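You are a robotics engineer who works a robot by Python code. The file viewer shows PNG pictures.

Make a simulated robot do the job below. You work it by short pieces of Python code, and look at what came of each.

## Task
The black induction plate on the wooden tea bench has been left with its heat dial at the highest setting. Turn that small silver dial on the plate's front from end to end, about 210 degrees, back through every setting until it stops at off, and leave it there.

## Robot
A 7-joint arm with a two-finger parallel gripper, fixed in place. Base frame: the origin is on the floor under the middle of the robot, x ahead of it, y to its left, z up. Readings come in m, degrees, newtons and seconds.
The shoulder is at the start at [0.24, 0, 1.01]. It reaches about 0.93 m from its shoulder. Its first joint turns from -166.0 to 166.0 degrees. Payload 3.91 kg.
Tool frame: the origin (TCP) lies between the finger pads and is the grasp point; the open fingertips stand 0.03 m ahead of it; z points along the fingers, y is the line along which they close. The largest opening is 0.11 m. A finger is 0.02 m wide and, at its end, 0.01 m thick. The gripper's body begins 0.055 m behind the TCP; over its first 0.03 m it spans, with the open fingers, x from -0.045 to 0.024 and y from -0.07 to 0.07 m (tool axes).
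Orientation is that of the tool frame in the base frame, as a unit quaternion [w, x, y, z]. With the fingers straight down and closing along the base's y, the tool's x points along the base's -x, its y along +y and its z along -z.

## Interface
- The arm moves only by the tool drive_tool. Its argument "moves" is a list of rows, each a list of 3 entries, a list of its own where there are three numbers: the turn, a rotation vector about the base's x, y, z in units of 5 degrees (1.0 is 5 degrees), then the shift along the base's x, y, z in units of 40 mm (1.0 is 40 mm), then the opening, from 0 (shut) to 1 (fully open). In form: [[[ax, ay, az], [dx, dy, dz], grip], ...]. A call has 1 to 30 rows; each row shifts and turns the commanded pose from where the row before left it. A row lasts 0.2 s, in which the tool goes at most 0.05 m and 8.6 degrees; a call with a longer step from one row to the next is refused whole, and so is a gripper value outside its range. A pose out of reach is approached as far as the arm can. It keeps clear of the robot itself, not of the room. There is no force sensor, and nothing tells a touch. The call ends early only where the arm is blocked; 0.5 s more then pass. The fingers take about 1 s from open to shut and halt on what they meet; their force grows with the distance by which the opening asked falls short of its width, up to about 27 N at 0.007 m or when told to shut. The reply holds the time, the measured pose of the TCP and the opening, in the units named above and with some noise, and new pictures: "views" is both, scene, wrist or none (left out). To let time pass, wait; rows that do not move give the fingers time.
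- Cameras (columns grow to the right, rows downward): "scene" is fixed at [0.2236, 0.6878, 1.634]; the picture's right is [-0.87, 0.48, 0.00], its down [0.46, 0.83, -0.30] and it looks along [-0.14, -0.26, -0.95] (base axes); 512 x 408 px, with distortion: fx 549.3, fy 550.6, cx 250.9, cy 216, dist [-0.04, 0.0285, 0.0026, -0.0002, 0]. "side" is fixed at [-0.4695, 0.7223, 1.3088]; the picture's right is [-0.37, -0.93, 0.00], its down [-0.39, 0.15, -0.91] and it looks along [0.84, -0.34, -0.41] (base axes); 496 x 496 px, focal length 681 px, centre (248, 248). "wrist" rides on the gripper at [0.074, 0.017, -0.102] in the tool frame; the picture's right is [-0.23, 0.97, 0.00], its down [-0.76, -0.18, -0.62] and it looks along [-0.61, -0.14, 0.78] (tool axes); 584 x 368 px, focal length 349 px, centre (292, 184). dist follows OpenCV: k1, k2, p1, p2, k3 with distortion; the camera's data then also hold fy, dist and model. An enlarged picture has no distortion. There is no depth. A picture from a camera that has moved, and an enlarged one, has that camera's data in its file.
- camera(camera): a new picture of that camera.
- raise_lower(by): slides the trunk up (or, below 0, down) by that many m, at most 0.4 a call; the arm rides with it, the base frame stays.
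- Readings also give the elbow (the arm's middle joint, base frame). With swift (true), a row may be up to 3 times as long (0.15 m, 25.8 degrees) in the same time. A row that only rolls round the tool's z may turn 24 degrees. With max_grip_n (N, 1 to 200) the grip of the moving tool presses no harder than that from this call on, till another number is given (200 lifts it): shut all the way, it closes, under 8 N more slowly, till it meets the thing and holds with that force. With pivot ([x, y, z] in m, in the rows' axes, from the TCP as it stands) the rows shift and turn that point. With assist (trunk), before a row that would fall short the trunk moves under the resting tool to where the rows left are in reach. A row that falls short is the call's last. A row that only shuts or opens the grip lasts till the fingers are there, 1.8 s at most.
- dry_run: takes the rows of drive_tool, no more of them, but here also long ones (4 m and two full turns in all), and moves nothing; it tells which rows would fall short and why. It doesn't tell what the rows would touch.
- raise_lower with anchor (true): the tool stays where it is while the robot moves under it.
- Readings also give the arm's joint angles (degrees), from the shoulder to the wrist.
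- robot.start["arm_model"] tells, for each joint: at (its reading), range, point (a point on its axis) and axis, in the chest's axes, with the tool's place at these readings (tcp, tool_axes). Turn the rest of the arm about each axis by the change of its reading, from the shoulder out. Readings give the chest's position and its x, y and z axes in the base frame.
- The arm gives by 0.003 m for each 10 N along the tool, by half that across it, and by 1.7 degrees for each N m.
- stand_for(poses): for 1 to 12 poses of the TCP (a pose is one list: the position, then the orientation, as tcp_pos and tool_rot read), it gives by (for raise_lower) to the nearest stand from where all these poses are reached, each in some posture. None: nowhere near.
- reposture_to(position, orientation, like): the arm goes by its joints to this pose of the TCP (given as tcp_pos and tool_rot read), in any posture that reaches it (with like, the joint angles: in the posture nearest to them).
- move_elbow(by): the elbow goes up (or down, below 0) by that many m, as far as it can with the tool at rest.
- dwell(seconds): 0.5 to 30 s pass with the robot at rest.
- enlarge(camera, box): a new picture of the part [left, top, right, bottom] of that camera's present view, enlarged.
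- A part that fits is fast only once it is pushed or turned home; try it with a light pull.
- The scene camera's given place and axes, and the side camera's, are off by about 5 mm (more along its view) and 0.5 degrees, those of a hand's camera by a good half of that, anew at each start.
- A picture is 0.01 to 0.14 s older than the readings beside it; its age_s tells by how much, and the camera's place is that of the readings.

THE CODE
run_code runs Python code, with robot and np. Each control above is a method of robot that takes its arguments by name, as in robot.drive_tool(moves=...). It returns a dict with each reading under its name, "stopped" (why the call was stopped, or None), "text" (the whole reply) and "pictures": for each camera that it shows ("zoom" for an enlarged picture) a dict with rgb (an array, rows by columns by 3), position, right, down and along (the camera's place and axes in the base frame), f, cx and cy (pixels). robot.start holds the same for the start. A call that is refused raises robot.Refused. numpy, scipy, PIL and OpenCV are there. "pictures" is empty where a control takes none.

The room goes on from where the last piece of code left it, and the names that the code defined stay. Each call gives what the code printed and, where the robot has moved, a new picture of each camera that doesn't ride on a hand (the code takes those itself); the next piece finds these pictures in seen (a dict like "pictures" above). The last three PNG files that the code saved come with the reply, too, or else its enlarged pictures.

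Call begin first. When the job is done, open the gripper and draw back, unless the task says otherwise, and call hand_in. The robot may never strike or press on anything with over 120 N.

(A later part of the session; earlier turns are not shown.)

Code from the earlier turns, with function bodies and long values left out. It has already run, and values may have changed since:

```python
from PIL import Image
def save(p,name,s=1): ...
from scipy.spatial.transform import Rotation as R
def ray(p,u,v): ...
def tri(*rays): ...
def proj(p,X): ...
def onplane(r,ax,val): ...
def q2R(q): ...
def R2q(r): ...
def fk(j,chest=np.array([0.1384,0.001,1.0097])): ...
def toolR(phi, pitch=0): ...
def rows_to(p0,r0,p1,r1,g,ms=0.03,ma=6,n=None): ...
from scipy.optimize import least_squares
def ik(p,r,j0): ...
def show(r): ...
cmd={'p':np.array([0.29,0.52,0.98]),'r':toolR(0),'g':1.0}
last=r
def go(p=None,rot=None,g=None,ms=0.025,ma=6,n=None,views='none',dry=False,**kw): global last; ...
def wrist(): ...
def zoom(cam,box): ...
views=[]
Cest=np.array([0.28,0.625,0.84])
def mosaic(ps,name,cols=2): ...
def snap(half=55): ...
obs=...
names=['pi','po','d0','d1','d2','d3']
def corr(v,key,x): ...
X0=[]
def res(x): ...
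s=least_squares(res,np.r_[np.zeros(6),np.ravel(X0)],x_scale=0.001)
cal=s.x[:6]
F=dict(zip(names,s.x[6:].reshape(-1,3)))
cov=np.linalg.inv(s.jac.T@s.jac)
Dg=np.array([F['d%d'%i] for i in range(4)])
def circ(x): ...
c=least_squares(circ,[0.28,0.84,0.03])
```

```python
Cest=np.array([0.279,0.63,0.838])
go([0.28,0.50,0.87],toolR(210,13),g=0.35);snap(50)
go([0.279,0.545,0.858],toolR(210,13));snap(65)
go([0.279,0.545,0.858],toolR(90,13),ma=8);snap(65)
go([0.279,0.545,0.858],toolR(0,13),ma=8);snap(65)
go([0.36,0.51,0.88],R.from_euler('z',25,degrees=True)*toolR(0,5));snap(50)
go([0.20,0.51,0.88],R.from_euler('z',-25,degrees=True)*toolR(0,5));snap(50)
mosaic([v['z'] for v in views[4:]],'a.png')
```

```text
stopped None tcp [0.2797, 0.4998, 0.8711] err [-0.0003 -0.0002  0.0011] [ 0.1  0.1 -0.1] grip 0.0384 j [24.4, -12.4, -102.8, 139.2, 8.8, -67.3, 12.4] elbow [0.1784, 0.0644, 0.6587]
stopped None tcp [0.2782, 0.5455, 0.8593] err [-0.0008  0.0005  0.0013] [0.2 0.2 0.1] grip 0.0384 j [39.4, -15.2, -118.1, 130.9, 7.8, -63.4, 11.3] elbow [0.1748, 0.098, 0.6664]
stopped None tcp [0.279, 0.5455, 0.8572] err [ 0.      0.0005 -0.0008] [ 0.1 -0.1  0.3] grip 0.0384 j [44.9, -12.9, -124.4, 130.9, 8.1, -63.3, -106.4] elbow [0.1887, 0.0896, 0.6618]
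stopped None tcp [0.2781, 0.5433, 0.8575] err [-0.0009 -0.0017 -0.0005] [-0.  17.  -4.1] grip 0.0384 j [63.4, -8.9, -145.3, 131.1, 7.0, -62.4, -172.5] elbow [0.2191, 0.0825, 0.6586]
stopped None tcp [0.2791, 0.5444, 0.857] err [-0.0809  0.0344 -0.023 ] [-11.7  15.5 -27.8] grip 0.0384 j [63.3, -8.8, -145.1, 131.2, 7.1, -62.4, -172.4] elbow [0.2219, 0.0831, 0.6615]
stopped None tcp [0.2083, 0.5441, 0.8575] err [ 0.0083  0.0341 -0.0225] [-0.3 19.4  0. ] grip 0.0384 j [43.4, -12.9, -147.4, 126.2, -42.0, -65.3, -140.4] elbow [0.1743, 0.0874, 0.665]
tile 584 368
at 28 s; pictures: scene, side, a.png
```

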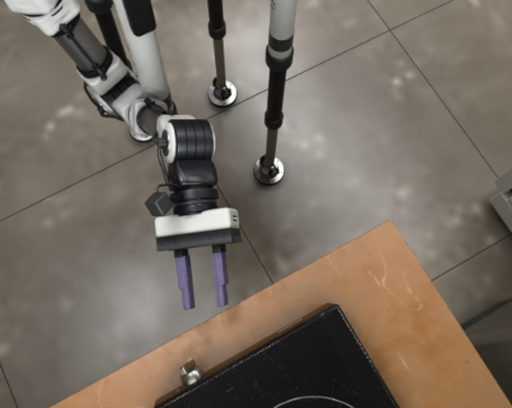

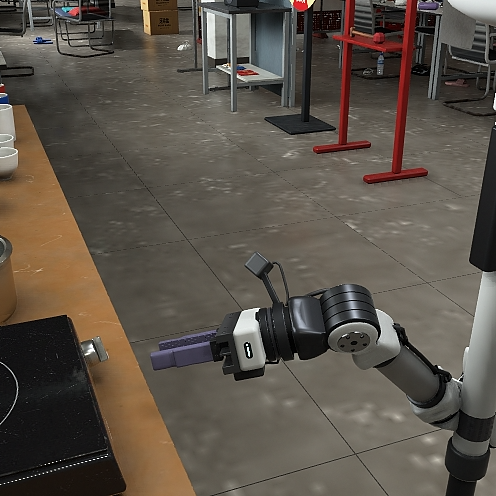

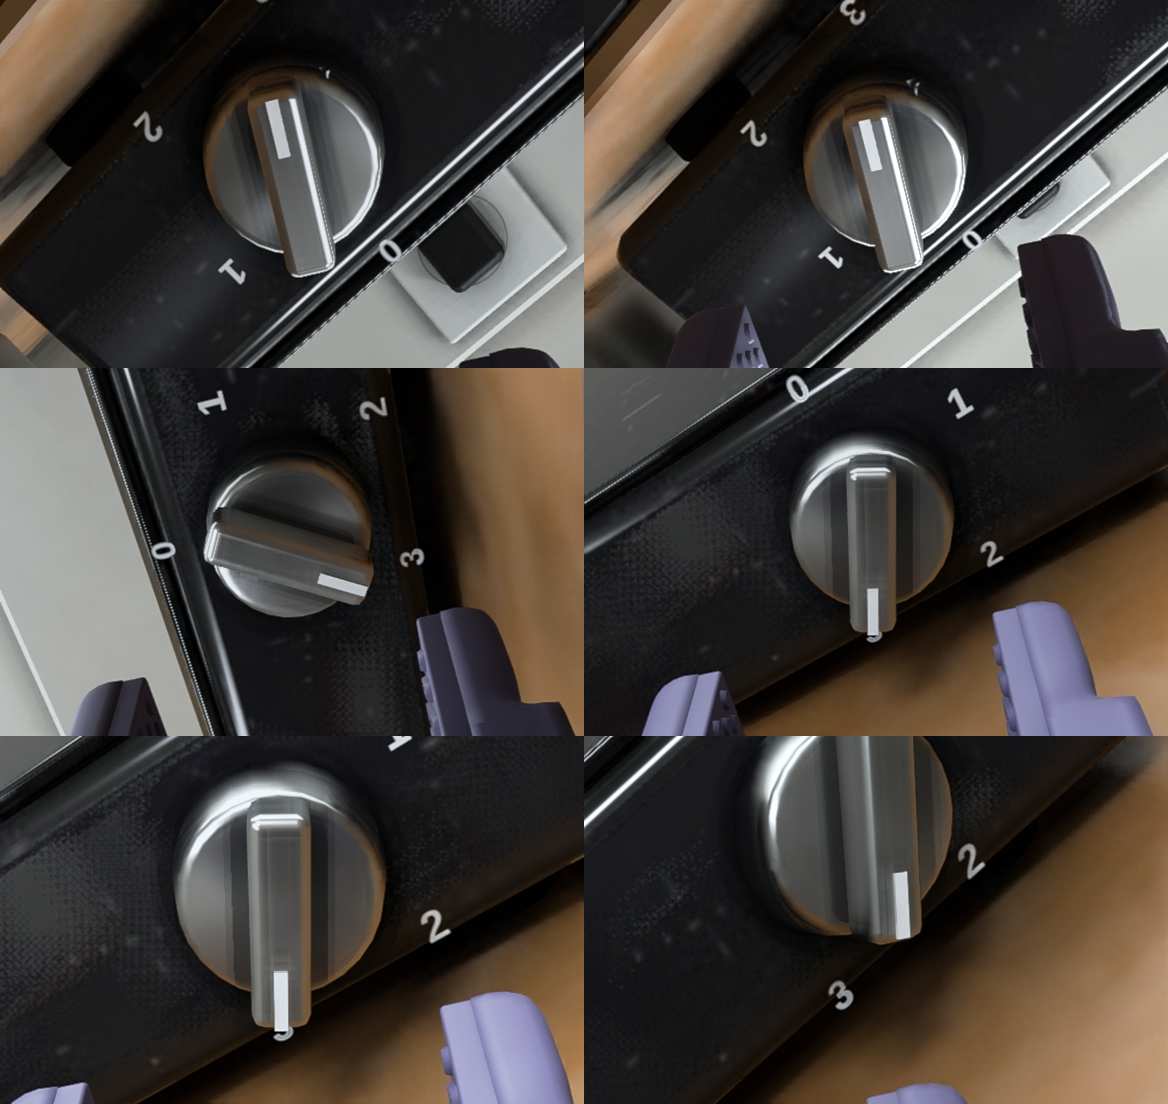

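```python
print(last['text'])
def resync():
    global last
    last=robot.dwell(seconds=0.5);cmd.update(p=np.array(last['tcp_pos']),r=q2R(last['tool_rot']))
_go=go
def go(*a,**k):
    r=_go(*a,**k)
    if r is None: return
    e=np.linalg.norm(np.array(r['tcp_pos'])-cmd['p']);er=np.degrees((q2R(r['tool_rot'])*cmd['r'].inv()).magnitude())
    if r['stopped'] or e>0.005 or er>2.5 or 'short' in r['text']:
        print(r['text']);resync();raise RuntimeError('fell short')
    return r
resync()
obs[4]=dict(pi=(284,157),po=(271,100),d2=(148,127),d1=(232,271),d0=(390,251))
obs[5]=dict(pi=(877-584,170),po=(864-584,121),d2=(754-584,134),d1=(831-584,258),d0=(972-584,240),d3=(853-584,12))
obs[6]=dict(pi=(319,578-368),po=(366,591-368),d0=(163,550-368),d1=(212,403-368),d2=(373,408-368),d3=(412,558-368))
obs[7]=dict(pi=(873-584,589-368),po=(873-584,635-368),d0=(797-584,389-368),d1=(960-584,403-368),d2=(991-584,553-368))
obs[8]=dict(pi=(281,971-736),po=(281,1031-736),d2=(434,926-736))
obs[9]=dict(pi=(900-584,872-736),po=(903-584,938-736),d2=(971-584,860-736),d3=(841-584,995-736))
def res(x):
    o=[]
    for i in obs:
        p=corr(views[i],'z',x)
        for n,uv in obs[i].items():
            k=names.index(n);o+=list((proj(p,x[6+3*k:9+3*k])-uv)/(p['f']/600))
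    return np.r_[o,x[:3]/0.003,x[3:6]/np.radians(0.3)]
s=least_squares(res,np.r_[np.zeros(6),np.ravel(X0)],x_scale=0.001)
cal=s.x[:6];print(cal[:3],np.degrees(cal[3:]));print(s.fun.round(1))
F=dict(zip(names,s.x[6:].reshape(-1,3)));print(F)
cov=np.linalg.inv(s.jac.T@s.jac);print(np.sqrt(np.diag(cov))[6:9])
Dg=np.array([F['d%d'%i] for i in range(4)])
u_,s_,vt=np.linalg.svd(Dg-Dg.mean(0));nrm=vt[2]*np.sign(vt[2][1]);print('normal',nrm,s_,'tilt',np.degrees(np.arcsin(-nrm[2])),'yaw',np.degrees(np.arctan2(-nrm[0],nrm[1])))
ex=np.cross(nrm,[0,0,1]);ex/=np.linalg.norm(ex);ez=np.cross(ex,nrm)
L=lambda X:np.array([(X-Dg.mean(0))@ex,(X-Dg.mean(0))@ez,(X-Dg.mean(0))@nrm])
Dl=np.array([L(d) for d in Dg])
c=least_squares(lambda x:np.hypot(Dl[:,0]-x[0],Dl[:,1]-x[1])-x[2],[0,0,0.03]);C0=Dg.mean(0)+c.x[0]*ex+c.x[1]*ez;print('centre',C0,c.x)
for n in names:
    l=L(F[n])-[c.x[0],c.x[1],0];print(n,l,np.degrees(np.arctan2(l[0],l[1]))%360,np.hypot(*l[:2]))
```

```text
time_s: 27.6
tcp_pos: [0.2083, 0.5441, 0.8575]
tool_rot: [-0.423, 0.71, 0.331, 0.456]
grip_width: 0.0384
joint angles: [43.4, -12.9, -147.4, 126.2, -42.0, -65.3, -140.4]
elbow: [0.1743, 0.0874, 0.665]
out of reach, approached as far as the arm can: row 5 (row 5: the arm would meet the robot's body; short by 0.018 m and 6.0 degrees)
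joints allow a turn about the tool's z of: [0.0, -30.0]
trunk travel left (down, up): [-0.525, 0.157]
chest position: [0.14, 0.0005, 1.0106]
chest axes: [[1.0, 0.0, -0.0001], [0.0, 1.0, 0.0], [0.0001, 0.0, 1.0]]
[-0.0007 -0.0006 -0.    ] [-0.2136 -0.1187  0.2046]
[-0.6  0.9 -1.6  0.3 -1.   0.9 -1.2  0.8 -0.8  0.9 -1.4  0.6 -1.4 -1.
 -1.2 -0.7 -1.7 -1.8 -0.8 -1.4 -1.  -0.8 -1.1  0.  -1.7 -1.3 -2.7 -1.2
  1.7 -1.7  1.7 -1.3  1.8 -0.4  1.3 -1.1  0.9 -1.2  2.8  0.   2.7  0.2
  2.2 -0.1  2.1  0.4  1.5 -0.2 -1.2  0.5 -0.9  0.2 -1.2  0.4 -1.1  0.4
 -1.7  0.4 -1.4  0.4 -0.3 -0.2 -0.2  0.7 -0.7 -0.2 -0.7 -0.5  0.1 -0.
 -0.2 -0.2 -0.3  1.5 -0.2  1.4  0.8  1.1 -0.2  1.3 -0.3  1.6  3.8 -0.5
  4.  -0.6  3.7 -0.9 -0.6  0.6  0.   0.6 -1.1  0.9 -0.7  0.6 -0.2 -0.2
 -0.  -0.7 -0.4  0.7]
{'pi': array([0.2755, 0.6206, 0.8359]), 'po': array([0.2707, 0.6184, 0.828 ]), 'd0': array([0.2786, 0.6537, 0.8622]), 'd1': array([0.3045, 0.6496, 0.844 ]), 'd2': array([0.296 , 0.6427, 0.8141]), 'd3': array([0.2642, 0.642 , 0.8117])}
[0.0001 0.0005 0.0001]
normal [-0.0027  0.9745 -0.2243] [0.0442 0.0299 0.    ] tilt 12.963610200714182 yaw 0.15799365445191002
centre [0.2783 0.6474 0.8351] [-0.0075  0.0021  0.0278]
pi [-0.0028 -0.0053 -0.0263] 208.46791708591437 0.005974748048463911
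po [-0.0077 -0.0135 -0.0266] 209.74818402873436 0.015501968411905985
d0 [0.0003 0.0278 0.    ] 0.6792266349249405 0.02784268301503362
d1 [ 0.0262  0.0092 -0.    ] 70.72190029964692 0.027777204567418785
d2 [ 0.0177 -0.0215  0.    ] 140.59588721088883 0.027859561269354443
d3 [-0.0141 -0.024  -0.    ] 210.38337363314895 0.027793888184754725
at 29 s; pictures: scene, side
```

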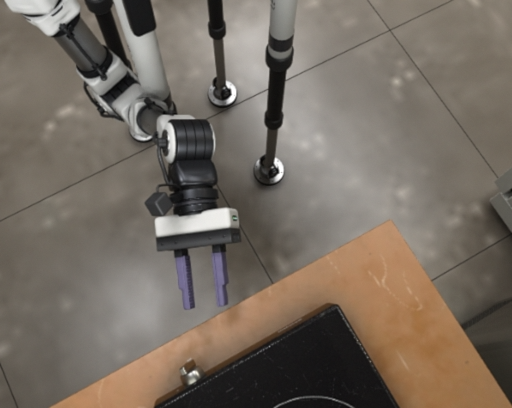

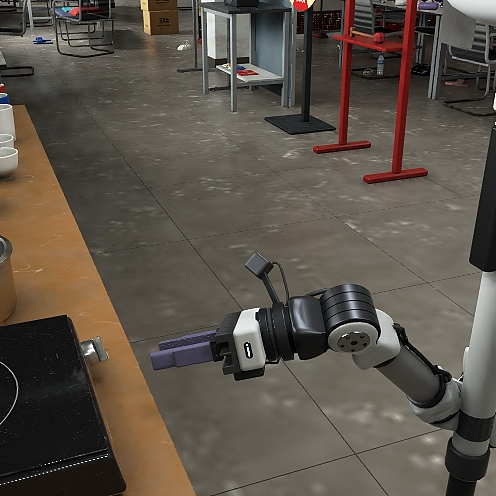

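```python
C0=np.array([0.2783,0.6474,0.8351]);ax=np.array([0,np.cos(np.radians(13)),-np.sin(np.radians(13))])
def on(d): return C0-ax*d
go([0.28,0.52,0.89],toolR(60,13),dry=True)
for ph in (210,0):
    jt,e=ik(on(0.048),toolR(ph,13),np.array([-21,81,-115,120,-31,-58,-71.+ph]));print(ph,jt.round(0),e,fk(jt)[2][3])
```

```text
every row is in reach
210 [ -26.   92. -110.  120.   -5.  -56.  134.] 3.316988242195309e-07 [0.5469 0.1898 1.0111]
0 [ -26.   92. -110.  120.   -5.  -56.  -76.] 3.31712806894244e-07 [0.5469 0.1898 1.0111]
at 29 s; pictures: scene, side
```

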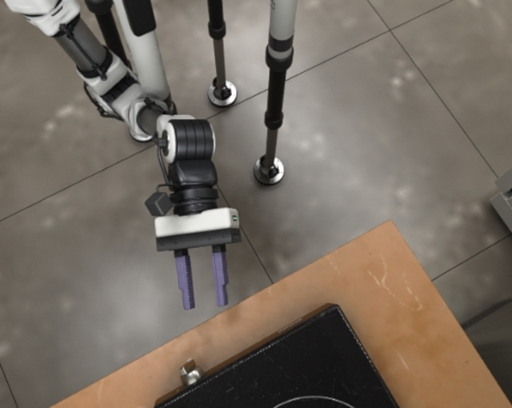

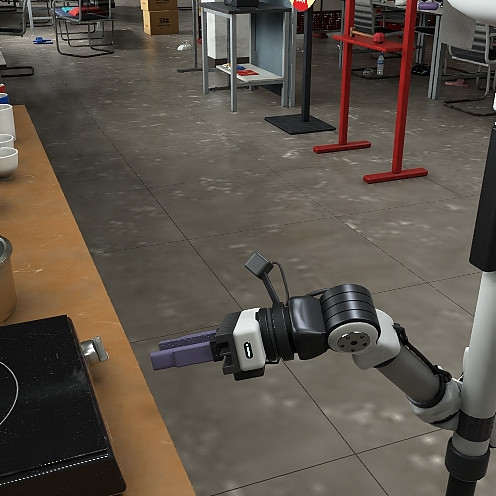

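```python
go([0.28,0.52,0.90],toolR(60,13))
jc=np.array(last['joint angles'])
Pt=np.array([0.28,0.52,0.90])
jt,e=ik(Pt,toolR(210,13),np.array([-15,85,-105,135,-5,-60,130.]));print(jt.round(0),e)
for s_ in np.linspace(0,1,11):
    T,M,pts=fk(jc+(jt-jc)*s_);print(round(s_,1),T.round(2),M[:,2].round(2),pts[3].round(2),pts[5].round(2))
```

```text
stopped None tcp [0.2814, 0.5204, 0.9] err [0.0014 0.0004 0.    ] [ 0.2 -0.  -0.1] grip 0.0384 j [44.6, -17.5, -123.1, 137.2, 6.6, -72.2, -138.7] elbow [0.1701, 0.1085, 0.6735]
[ -15.   93. -103.  137.    1.  -61.  125.] 1.098775912351386e-07
0.0 [0.28 0.52 0.9 ] [ 0.    0.97 -0.22] [0.17 0.11 0.67] [0.28 0.32 0.95]
0.1 [0.27 0.51 0.84] [-0.01  0.94 -0.34] [0.21 0.06 0.65] [0.27 0.31 0.91]
0.2 [0.26 0.49 0.79] [-0.01  0.91 -0.42] [0.26 0.02 0.65] [0.27 0.3  0.88]
0.3 [0.27 0.47 0.76] [ 0.02  0.87 -0.49] [ 0.32 -0.01  0.66] [0.27 0.29 0.86]
0.4 [0.29 0.46 0.74] [ 0.05  0.85 -0.52] [ 0.39 -0.02  0.68] [0.28 0.28 0.84]
0.5 [0.31 0.45 0.73] [ 0.08  0.85 -0.52] [ 0.45 -0.02  0.72] [0.29 0.28 0.84]
0.6 [0.32 0.46 0.75] [ 0.11  0.86 -0.5 ] [ 0.5  -0.01  0.76] [0.3  0.28 0.85]
0.7 [0.33 0.47 0.77] [ 0.12  0.88 -0.45] [0.54 0.02 0.82] [0.31 0.29 0.86]
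0.8 [0.33 0.48 0.81] [ 0.11  0.91 -0.39] [0.57 0.05 0.88] [0.31 0.3  0.89]
0.9 [0.31 0.5  0.85] [ 0.07  0.95 -0.31] [0.58 0.09 0.95] [0.3  0.31 0.91]
1.0 [0.28 0.52 0.9 ] [-0.    0.97 -0.22] [0.58 0.13 1.02] [0.28 0.32 0.95]
at 31 s; pictures: scene, side
```

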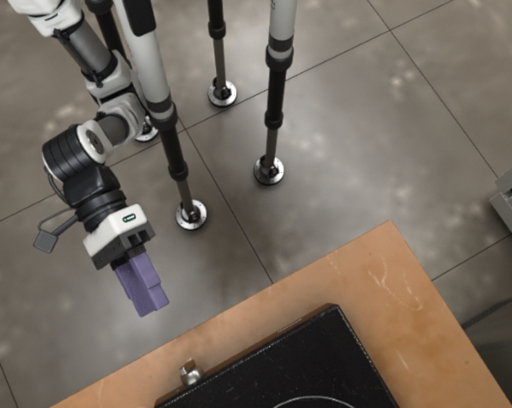

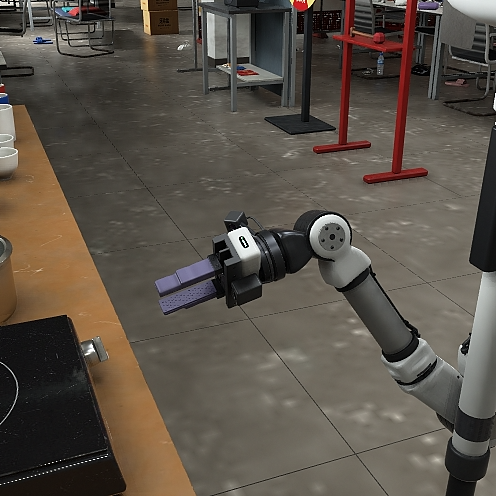

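```python
steps=[(90,[15,8,-100,137,0,-60,-80]),(130,[0,35,-95,137,-5,-55,-10]),(170,[-7,62,-98,137,-3,-56,55]),(210,[-15,90,-102,137,1,-61,122])]
jp=jc;plan=[]
for ph,jg in steps:
    jt,e=ik(Pt,toolR(ph,13),np.array(jg,float))
    T=np.array([fk(jp+(jt-jp)*s_)[0] for s_ in np.linspace(0,1,11)])
    print(ph,jt.round(0),round(e,5),'dev',np.linalg.norm(T-Pt,axis=1).max().round(3),'ymax',T[:,1].max().round(3));plan.append((ph,jt));jp=jt
for ph,jt in plan:
    last=robot.reposture_to(position=list(map(float,Pt)),orientation=R2q(toolR(ph,13)),like=list(map(float,jt)))
    print(last['stopped'],last['tcp_pos'],last['joint angles'],last['elbow'])
cmd.update(p=Pt.copy(),r=toolR(210,13));print(last['text'])
```

```text
90 [  40.  -20. -117.  137.    7.  -73. -112.] 0.0 dev 0.001 ymax 0.52
130 [-12.  44. -84. 137.   7. -65. -10.] 0.0 dev 0.109 ymax 0.52
170 [-11.  66. -93. 137.   5. -63.  55.] 0.0 dev 0.004 ymax 0.521
210 [ -14.   90. -102.  137.    2.  -61.  122.] 0.0 dev 0.004 ymax 0.52
Traceback (most recent call last):
  File "code15", line 9, in <module>
    last=robot.reposture_to(position=list(map(float,Pt)),orientation=R2q(toolR(ph,13)),like=list(map(float,jt)))
Refused: it found no way there; nothing moved
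at 31 s; pictures: scene, side
```

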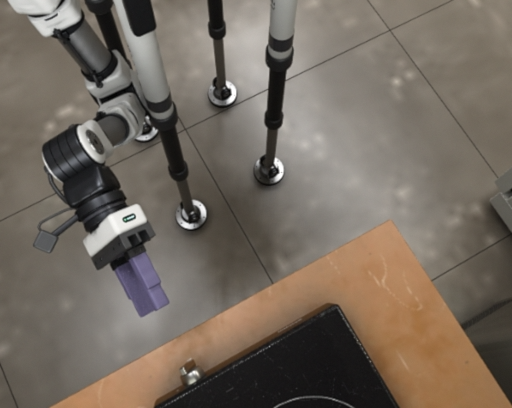

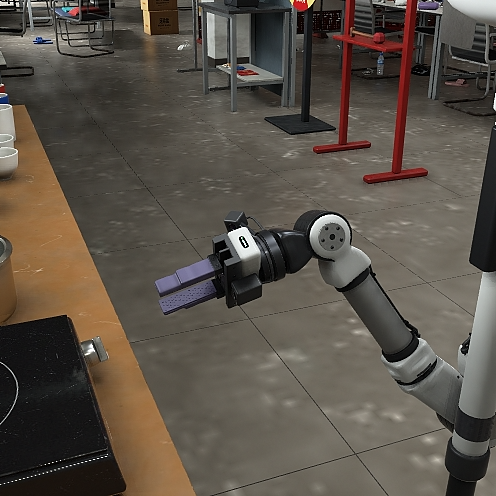

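```python
resync()
go([0.28,0.52,0.84],toolR(130,0),dry=True)
go([0.28,0.52,0.84],toolR(130,0))
go([0.30,0.52,0.84],toolR(60,0),dry=True)
```

```text
every row is in reach
stopped None tcp [0.2784, 0.52, 0.8394] err [-0.0016  0.     -0.0006] [0.1 0.2 0.2] grip 0.0384 j [33.1, 8.5, -119.7, 131.5, 5.5, -36.8, -46.8] elbow [0.285, 0.0062, 0.6533]
every row is in reach
at 34 s; pictures: scene, side
```

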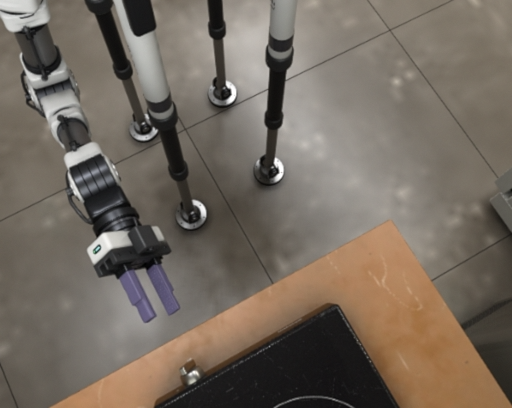

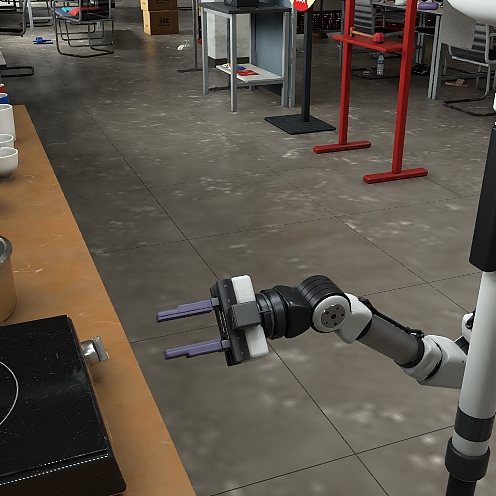

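```python
go([0.28,0.52,0.84],toolR(60,0))
last=robot.move_elbow(by=0.25);print(last['text'])
```

```text
stopped None tcp [0.2793, 0.5196, 0.8406] err [-0.0007 -0.0004  0.0006] [0.1 0.1 0.1] grip 0.0384 j [13.4, 20.1, -106.1, 131.5, -5.5, -37.0, -96.1] elbow [0.3593, 0.0073, 0.6699]
time_s: 39.1
tcp_pos: [0.2791, 0.5198, 0.8402]
tool_rot: [0.685, -0.682, -0.182, -0.18]
grip_width: 0.0384
joint angles: [-13.5, 76.8, -115.3, 131.5, -32.3, -60.4, -19.0]
elbow: [0.5698, 0.114, 0.9121]
trunk travel left (down, up): [-0.525, 0.157]
chest position: [0.14, 0.0005, 1.0102]
chest axes: [[1.0, 0.0, -0.0002], [0.0, 1.0, 0.0], [0.0002, 0.0, 1.0]]
at 39 s; pictures: scene, side
```

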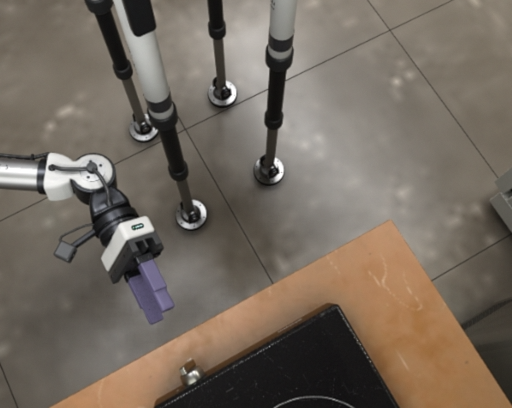

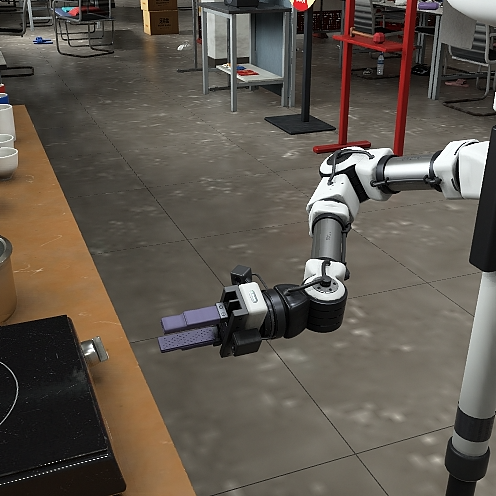

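```python
go(on(0.11),toolR(60,13),g=0.25)
jc=np.array(last['joint angles']);jt=jc.copy();jt[6]+=150;print(jt)
last=robot.reposture_to(position=list(map(float,on(0.11))),orientation=R2q(toolR(210,13)),like=list(map(float,jt)))
cmd.update(p=on(0.11),r=toolR(210,13));print(last['text'])
def roll_rows(a,b,step=8,g=0):
    n=int(np.ceil(abs(b-a)/step));return [[list(map(float,ax*(b-a)/n/5)),[0,0,0],g] for _ in range(n)]
print(robot.dry_run(moves=rows_to(cmd['p'],cmd['r'],on(0.048),cmd['r'],0.25,n=3)+roll_rows(210,-4))['text'])
snap(65);save(views[-1]['z'],'a.png',1.5)
```

```text
stopped None tcp [0.279, 0.5398, 0.8609] err [ 0.0007 -0.0004  0.0011] [-0.1  0.3 -0. ] grip 0.0277 j [-17.8, 86.9, -106.9, 131.9, -4.5, -59.9, -25.2] elbow [0.5701, 0.1446, 0.9778]
[ -17.8   86.9 -106.9  131.9   -4.5  -59.9  124.8]
time_s: 43.4
tcp_pos: [0.2778, 0.5411, 0.8593]
tool_rot: [0.311, -0.391, 0.678, 0.539]
grip_width: 0.0277
joint angles: [-16.0, 81.3, -104.3, 131.9, -3.7, -59.3, 117.7]
elbow: [0.5721, 0.1297, 0.9457]
trunk travel left (down, up): [-0.525, 0.157]
chest position: [0.1399, -0.0003, 1.0087]
chest axes: [[1.0, 0.0, 0.0001], [0.0, 1.0, 0.0], [-0.0001, 0.0, 1.0]]
every row is in reach
at 44 s; pictures: scene, side, a.png
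```

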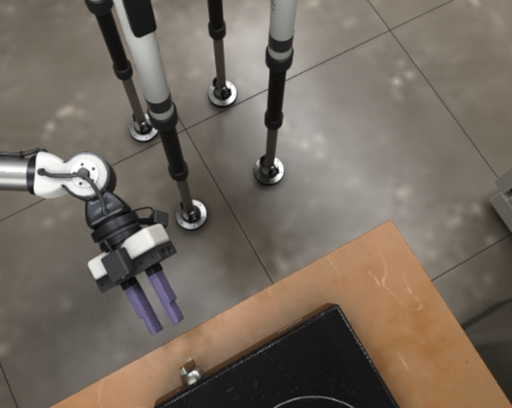

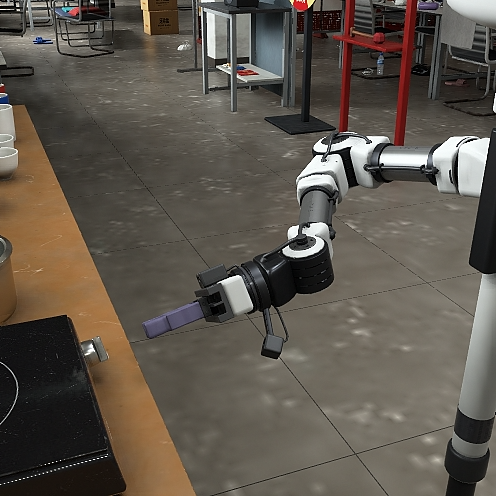

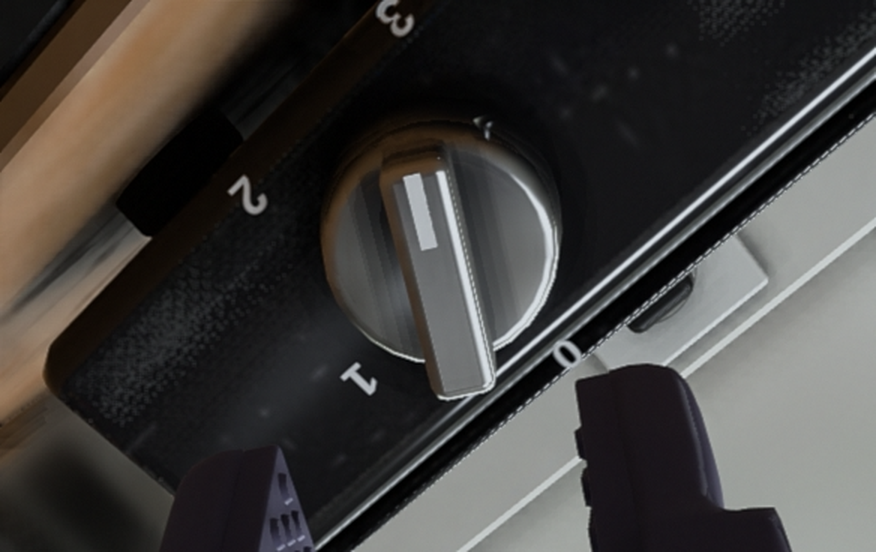

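```python
go(on(0.062),ms=0.012)
def look(name='a.png'):
    z=snap(70)
    a=zoom('side',[60,310,150,400]);b=zoom('scene',[140,320,240,400])
    mosaic([z,views[-1]['full'],a,b],name)
    print('tcp',views[-1]['tcp'])
look()
```

```text
stopped None tcp [0.2794, 0.587, 0.8494] err [0.0011 0.     0.0004] [-0.  -0.1  0.2] grip 0.0277 j [-21.2, 80.2, -103.4, 123.0, -3.6, -55.6, 117.8] elbow [0.5557, 0.1618, 0.9386]
tile 584 496
tcp [0.2793 0.5869 0.8494]
at 46 s; pictures: scene, side, a.png
```

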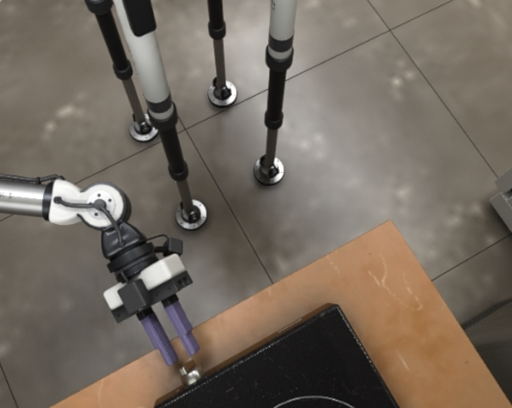

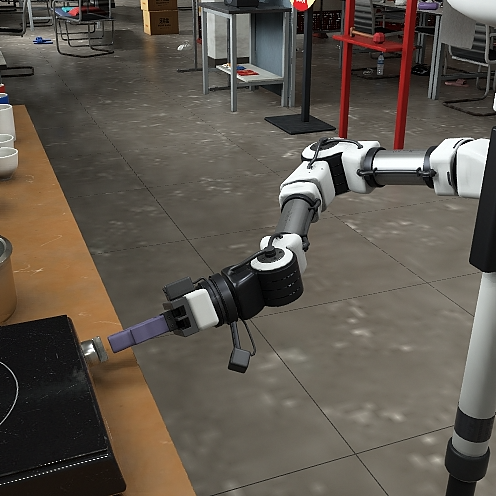

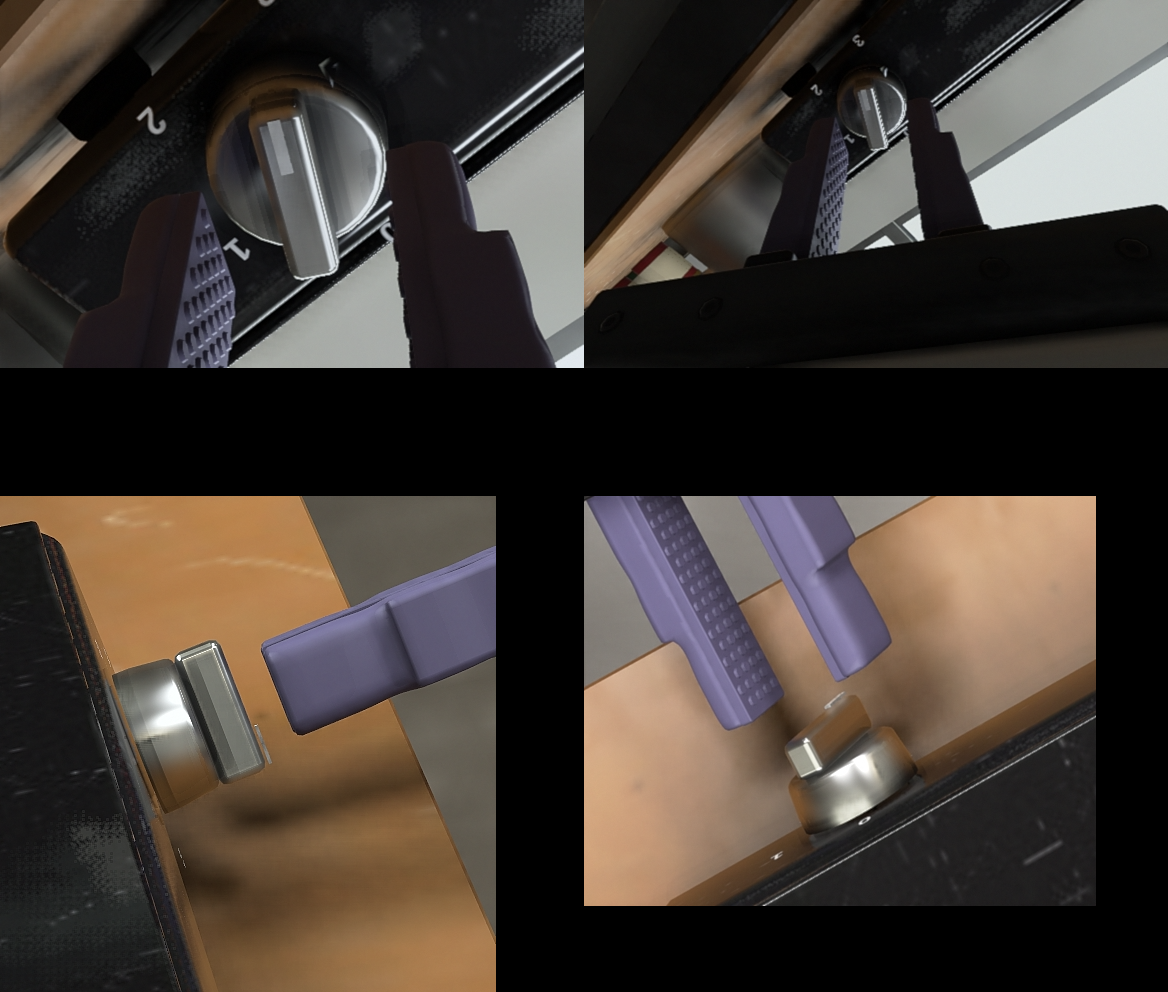

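```python
go(on(0.048)-[0.0005,0,0],ms=0.005)
look()
```

```text
stopped None tcp [0.2771, 0.6005, 0.8458] err [-0.0007 -0.0001 -0.0001] [-0.1 -0.   0.2] grip 0.0277 j [-22.8, 79.6, -102.9, 120.4, -3.5, -54.6, 117.5] elbow [0.5491, 0.1674, 0.9376]
tile 584 496
tcp [0.2772 0.6004 0.8462]
at 47 s; pictures: scene, side, a.png
```

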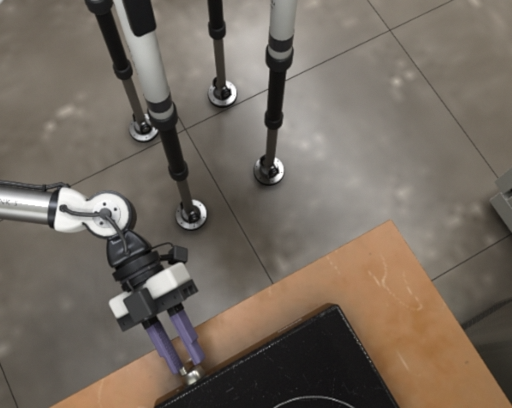

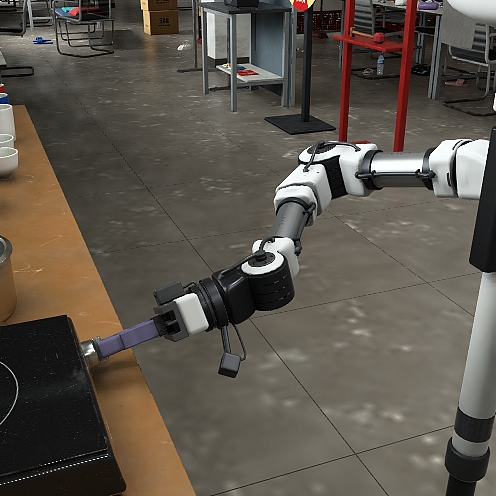

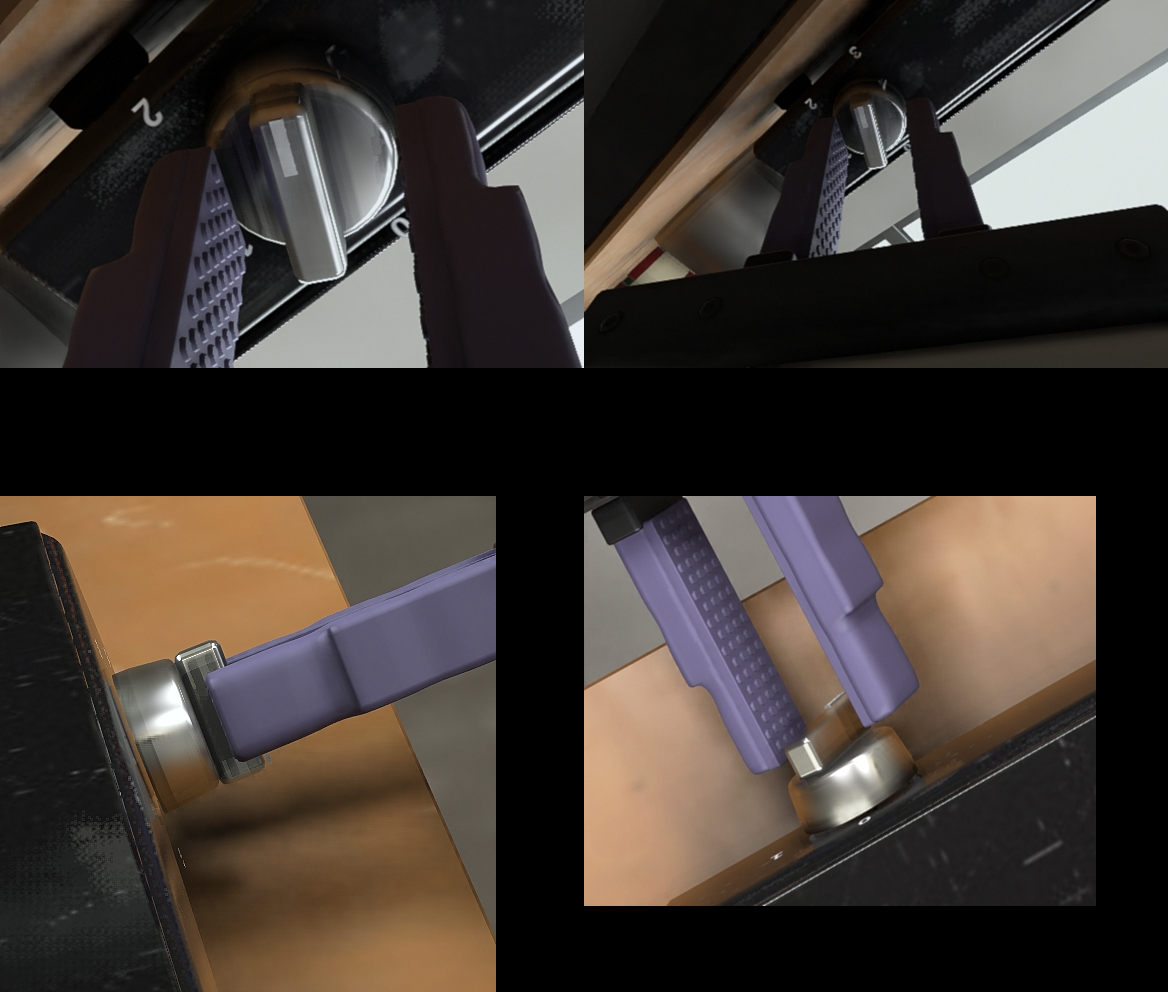

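```python
go(on(0.0465),ms=0.005)
go(g=0,n=1,max_grip_n=20)
robot.dwell(seconds=0.6)
look();print(robot.dwell(seconds=0.5)['text'])
```

```text
stopped None tcp [0.2778, 0.6016, 0.8459] err [-0.0005 -0.0005  0.0003] [ 0.  -0.1  0.4] grip 0.0277 j [-22.9, 79.5, -102.8, 120.0, -3.5, -54.3, 117.4] elbow [0.5496, 0.1703, 0.9329]
stopped None tcp [0.2791, 0.6019, 0.8433] err [ 0.0008 -0.0002 -0.0023] [-0.1 -0.1  0. ] grip 0.0089 j [-22.8, 79.5, -102.8, 120.0, -3.4, -54.5, 117.4] elbow [0.552, 0.1682, 0.936]
tile 584 496
tcp [0.2791 0.6019 0.8433]
time_s: 50.2
tcp_pos: [0.2791, 0.6019, 0.8433]
tool_rot: [0.311, -0.392, 0.678, 0.538]
grip_width: 0.0089
joint angles: [-22.8, 79.5, -102.8, 120.0, -3.4, -54.5, 117.4]
elbow: [0.5531, 0.1719, 0.9377]
trunk travel left (down, up): [-0.525, 0.157]
chest position: [0.1408, 0.0016, 1.0094]
chest axes: [[1.0, 0.0, -0.0002], [0.0, 1.0, -0.0002], [0.0002, 0.0002, 1.0]]
at 50 s; pictures: scene, side, a.png
```

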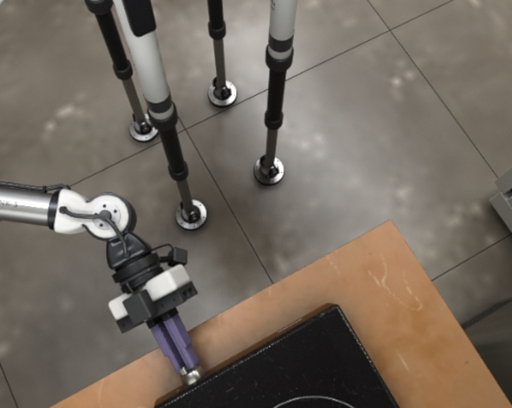

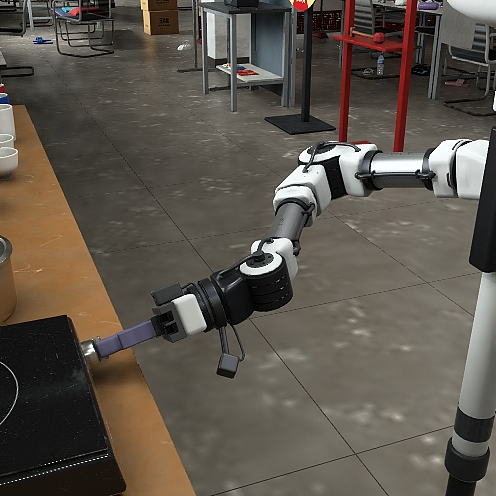

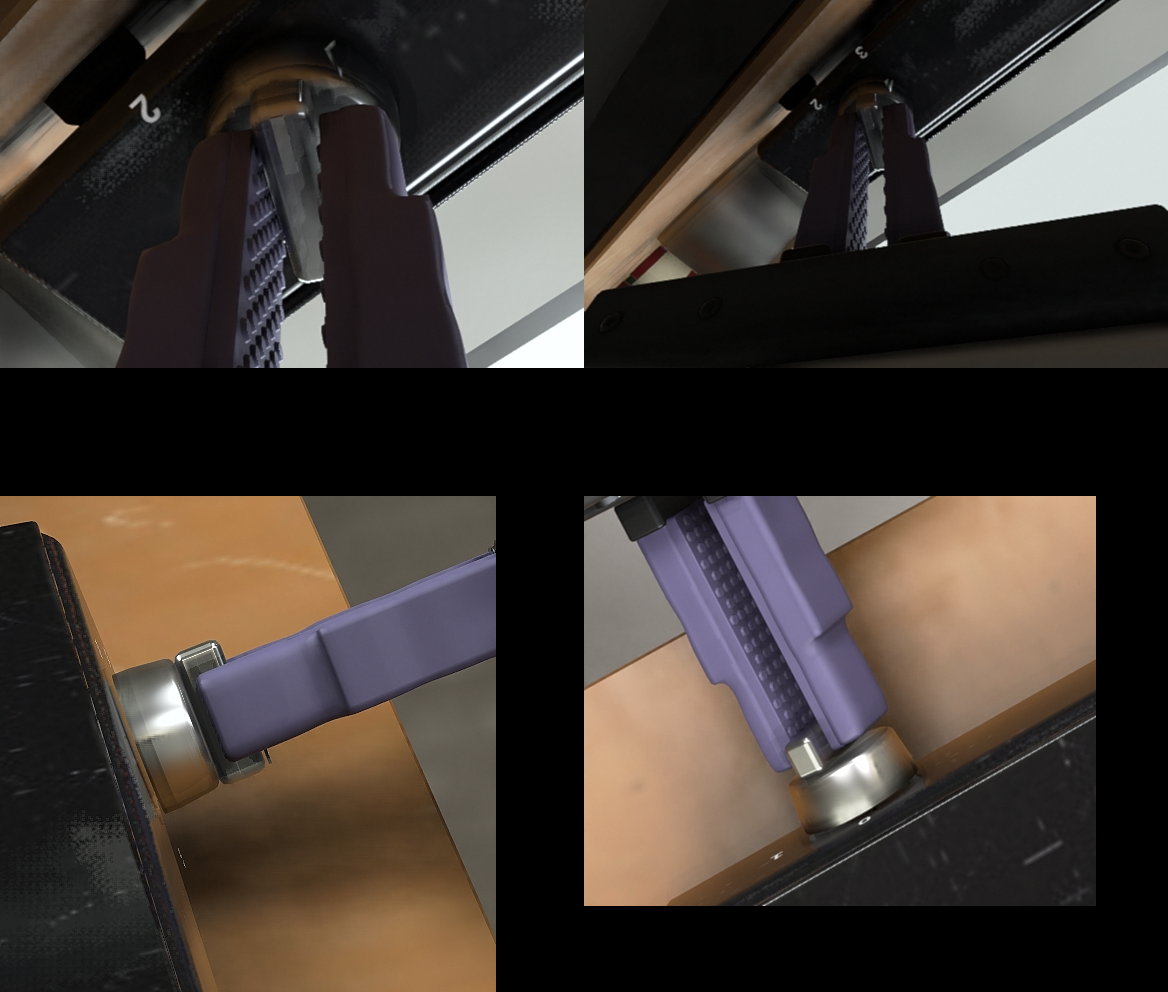

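```python
go(rot=toolR(175,13),ma=4)
look()
```

```text
stopped None tcp [0.2794, 0.6018, 0.8432] err [ 0.0011 -0.0003 -0.0024] [-0.   0.2 -0.1] grip 0.0089 j [-27.1, 94.0, -111.2, 120.1, -5.2, -55.7, 101.1] elbow [0.547, 0.1948, 1.0212]
tile 584 496
tcp [0.2794 0.6018 0.8432]
at 53 s; pictures: scene, side, a.png
```

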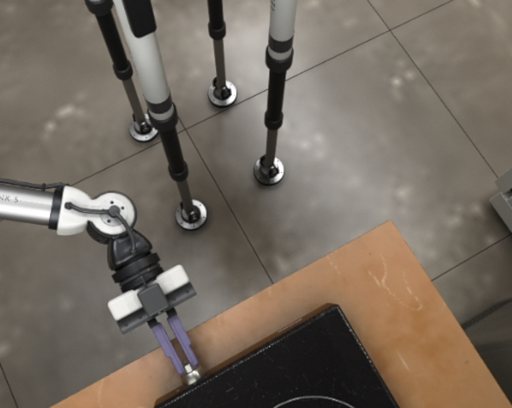

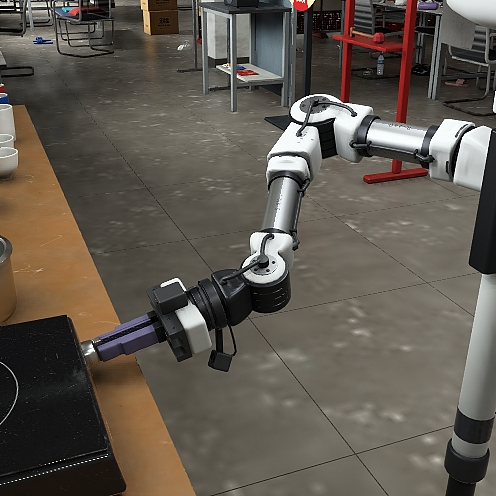

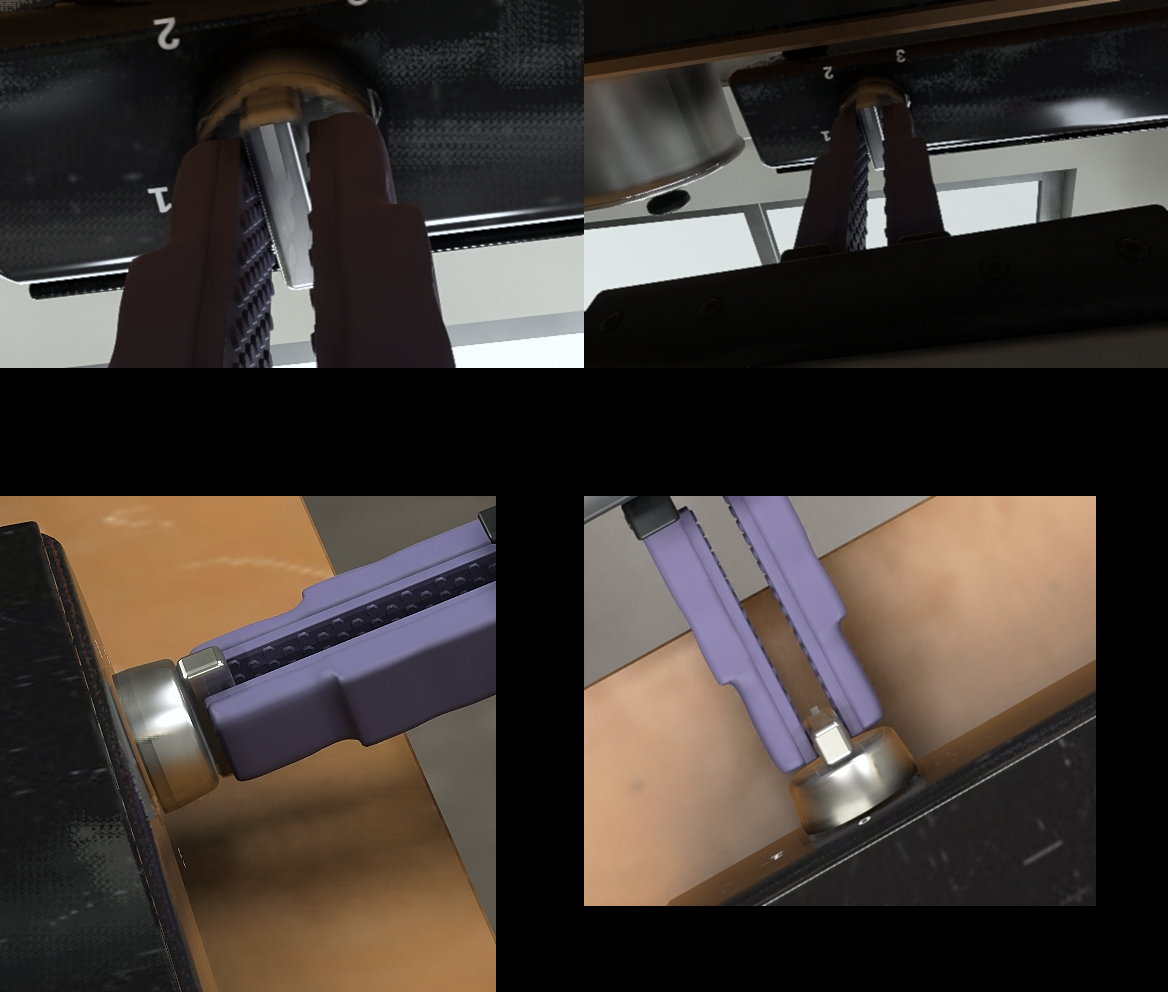

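```python
go(rot=toolR(70,13),ma=4,dry=True)
go(rot=toolR(140,13),ma=4)
go(rot=toolR(70,13),ma=4)
look()
go(rot=toolR(-3,13),ma=4,dry=True)
```

```text
every row is in reach
stopped None tcp [0.2795, 0.6019, 0.8434] err [ 0.0012 -0.0002 -0.0022] [-0.1 -0.2 -0.3] grip 0.0089 j [-33.8, 106.8, -120.9, 120.0, -6.3, -57.5, 82.9] elbow [0.5152, 0.2199, 1.0991]
stopped None tcp [0.2795, 0.6019, 0.8438] err [ 0.0012 -0.0002 -0.0018] [ 0.  -0.2 -0.3] grip 0.0089 j [-34.1, 107.0, -121.4, 120.0, -6.6, -57.8, 13.5] elbow [0.5128, 0.2209, 1.0987]
tile 584 496
tcp [0.2795 0.6019 0.8438]
every row is in reach
at 59 s; pictures: scene, side, a.png
```

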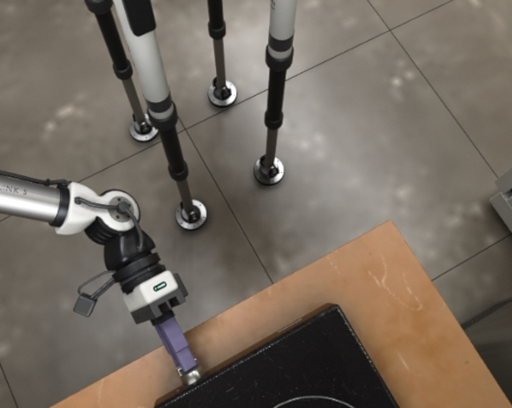

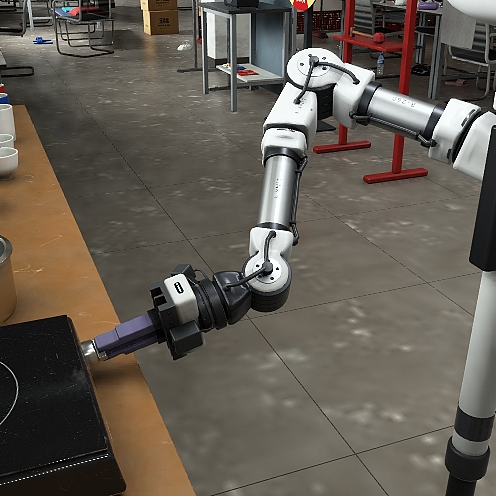

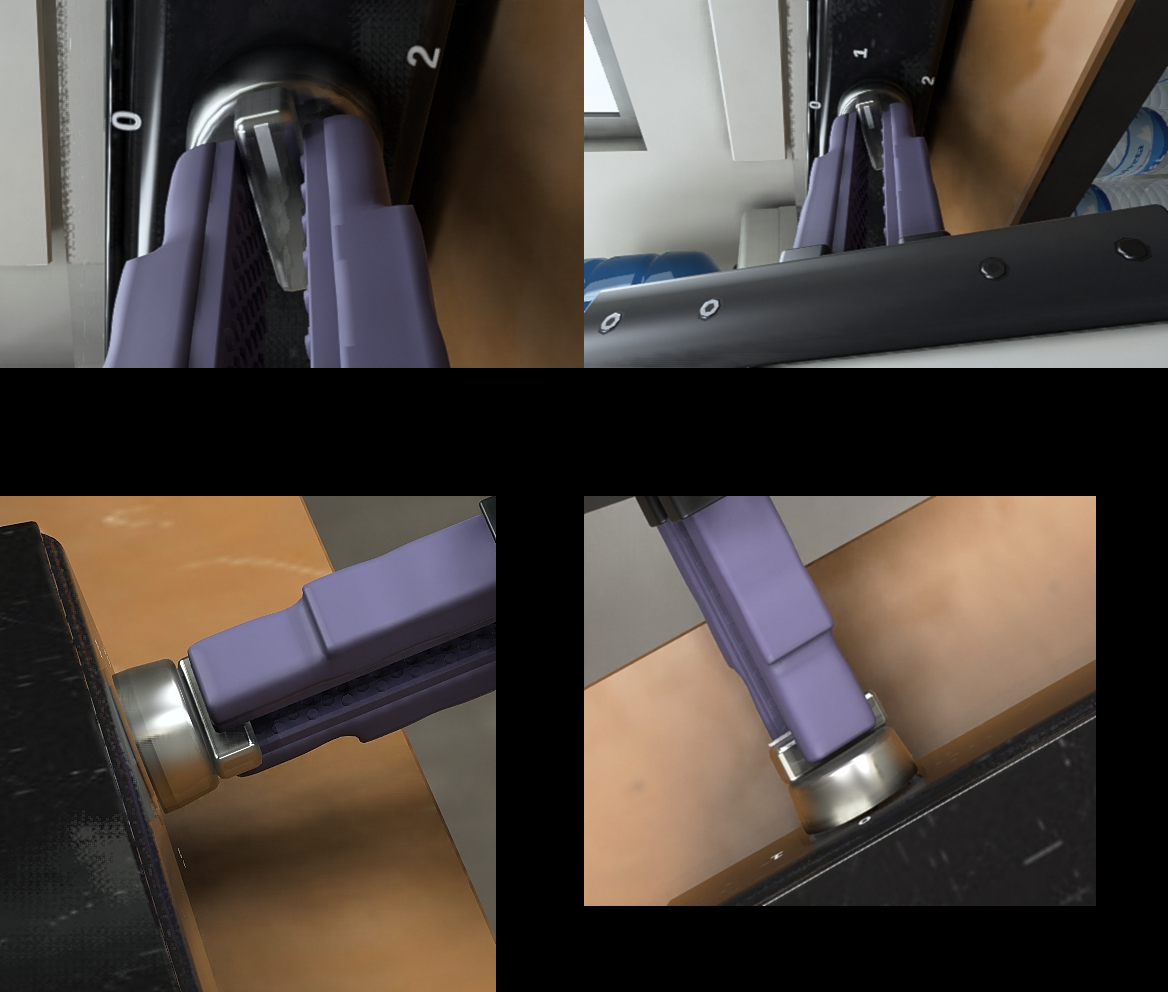

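```python
go(rot=toolR(10,13),ma=4)
go(rot=toolR(0,13),ma=2)
go(rot=toolR(-2,13),ma=1)
look()
print(robot.dwell(seconds=0.5)['text'])
```

```text
stopped None tcp [0.2802, 0.6017, 0.8454] err [ 0.0019 -0.0004 -0.0002] [ 0.1 -0.2 -0.3] grip 0.0089 j [-34.5, 107.8, -121.9, 120.0, -6.5, -57.8, -45.5] elbow [0.5108, 0.2227, 1.1049]
stopped None tcp [0.2803, 0.6017, 0.8454] err [ 0.002  -0.0004 -0.0002] [ 0.1  0.  -0.2] grip 0.0089 j [-33.7, 106.6, -121.0, 119.9, -6.7, -57.4, -56.8] elbow [0.5152, 0.2213, 1.0994]
stopped None tcp [0.2803, 0.6017, 0.8453] err [ 0.002  -0.0004 -0.0003] [ 0.1  0.8 -0.1] grip 0.0093 j [-33.9, 106.9, -121.3, 119.9, -7.1, -57.4, -57.5] elbow [0.5112, 0.2199, 1.0969]
tile 584 496
tcp [0.2803 0.6017 0.8453]
time_s: 66.3
tcp_pos: [0.2803, 0.6017, 0.8453]
tool_rot: [-0.436, 0.547, 0.559, 0.445]
grip_width: 0.0093
joint angles: [-33.9, 106.9, -121.3, 119.9, -7.1, -57.4, -57.5]
elbow: [0.5112, 0.2199, 1.0969]
trunk travel left (down, up): [-0.525, 0.157]
chest position: [0.1398, 0.0001, 1.0126]
chest axes: [[1.0, 0.0, -0.0002], [0.0, 1.0, 0.0], [0.0002, 0.0, 1.0]]
at 66 s; pictures: scene, side, a.png
```

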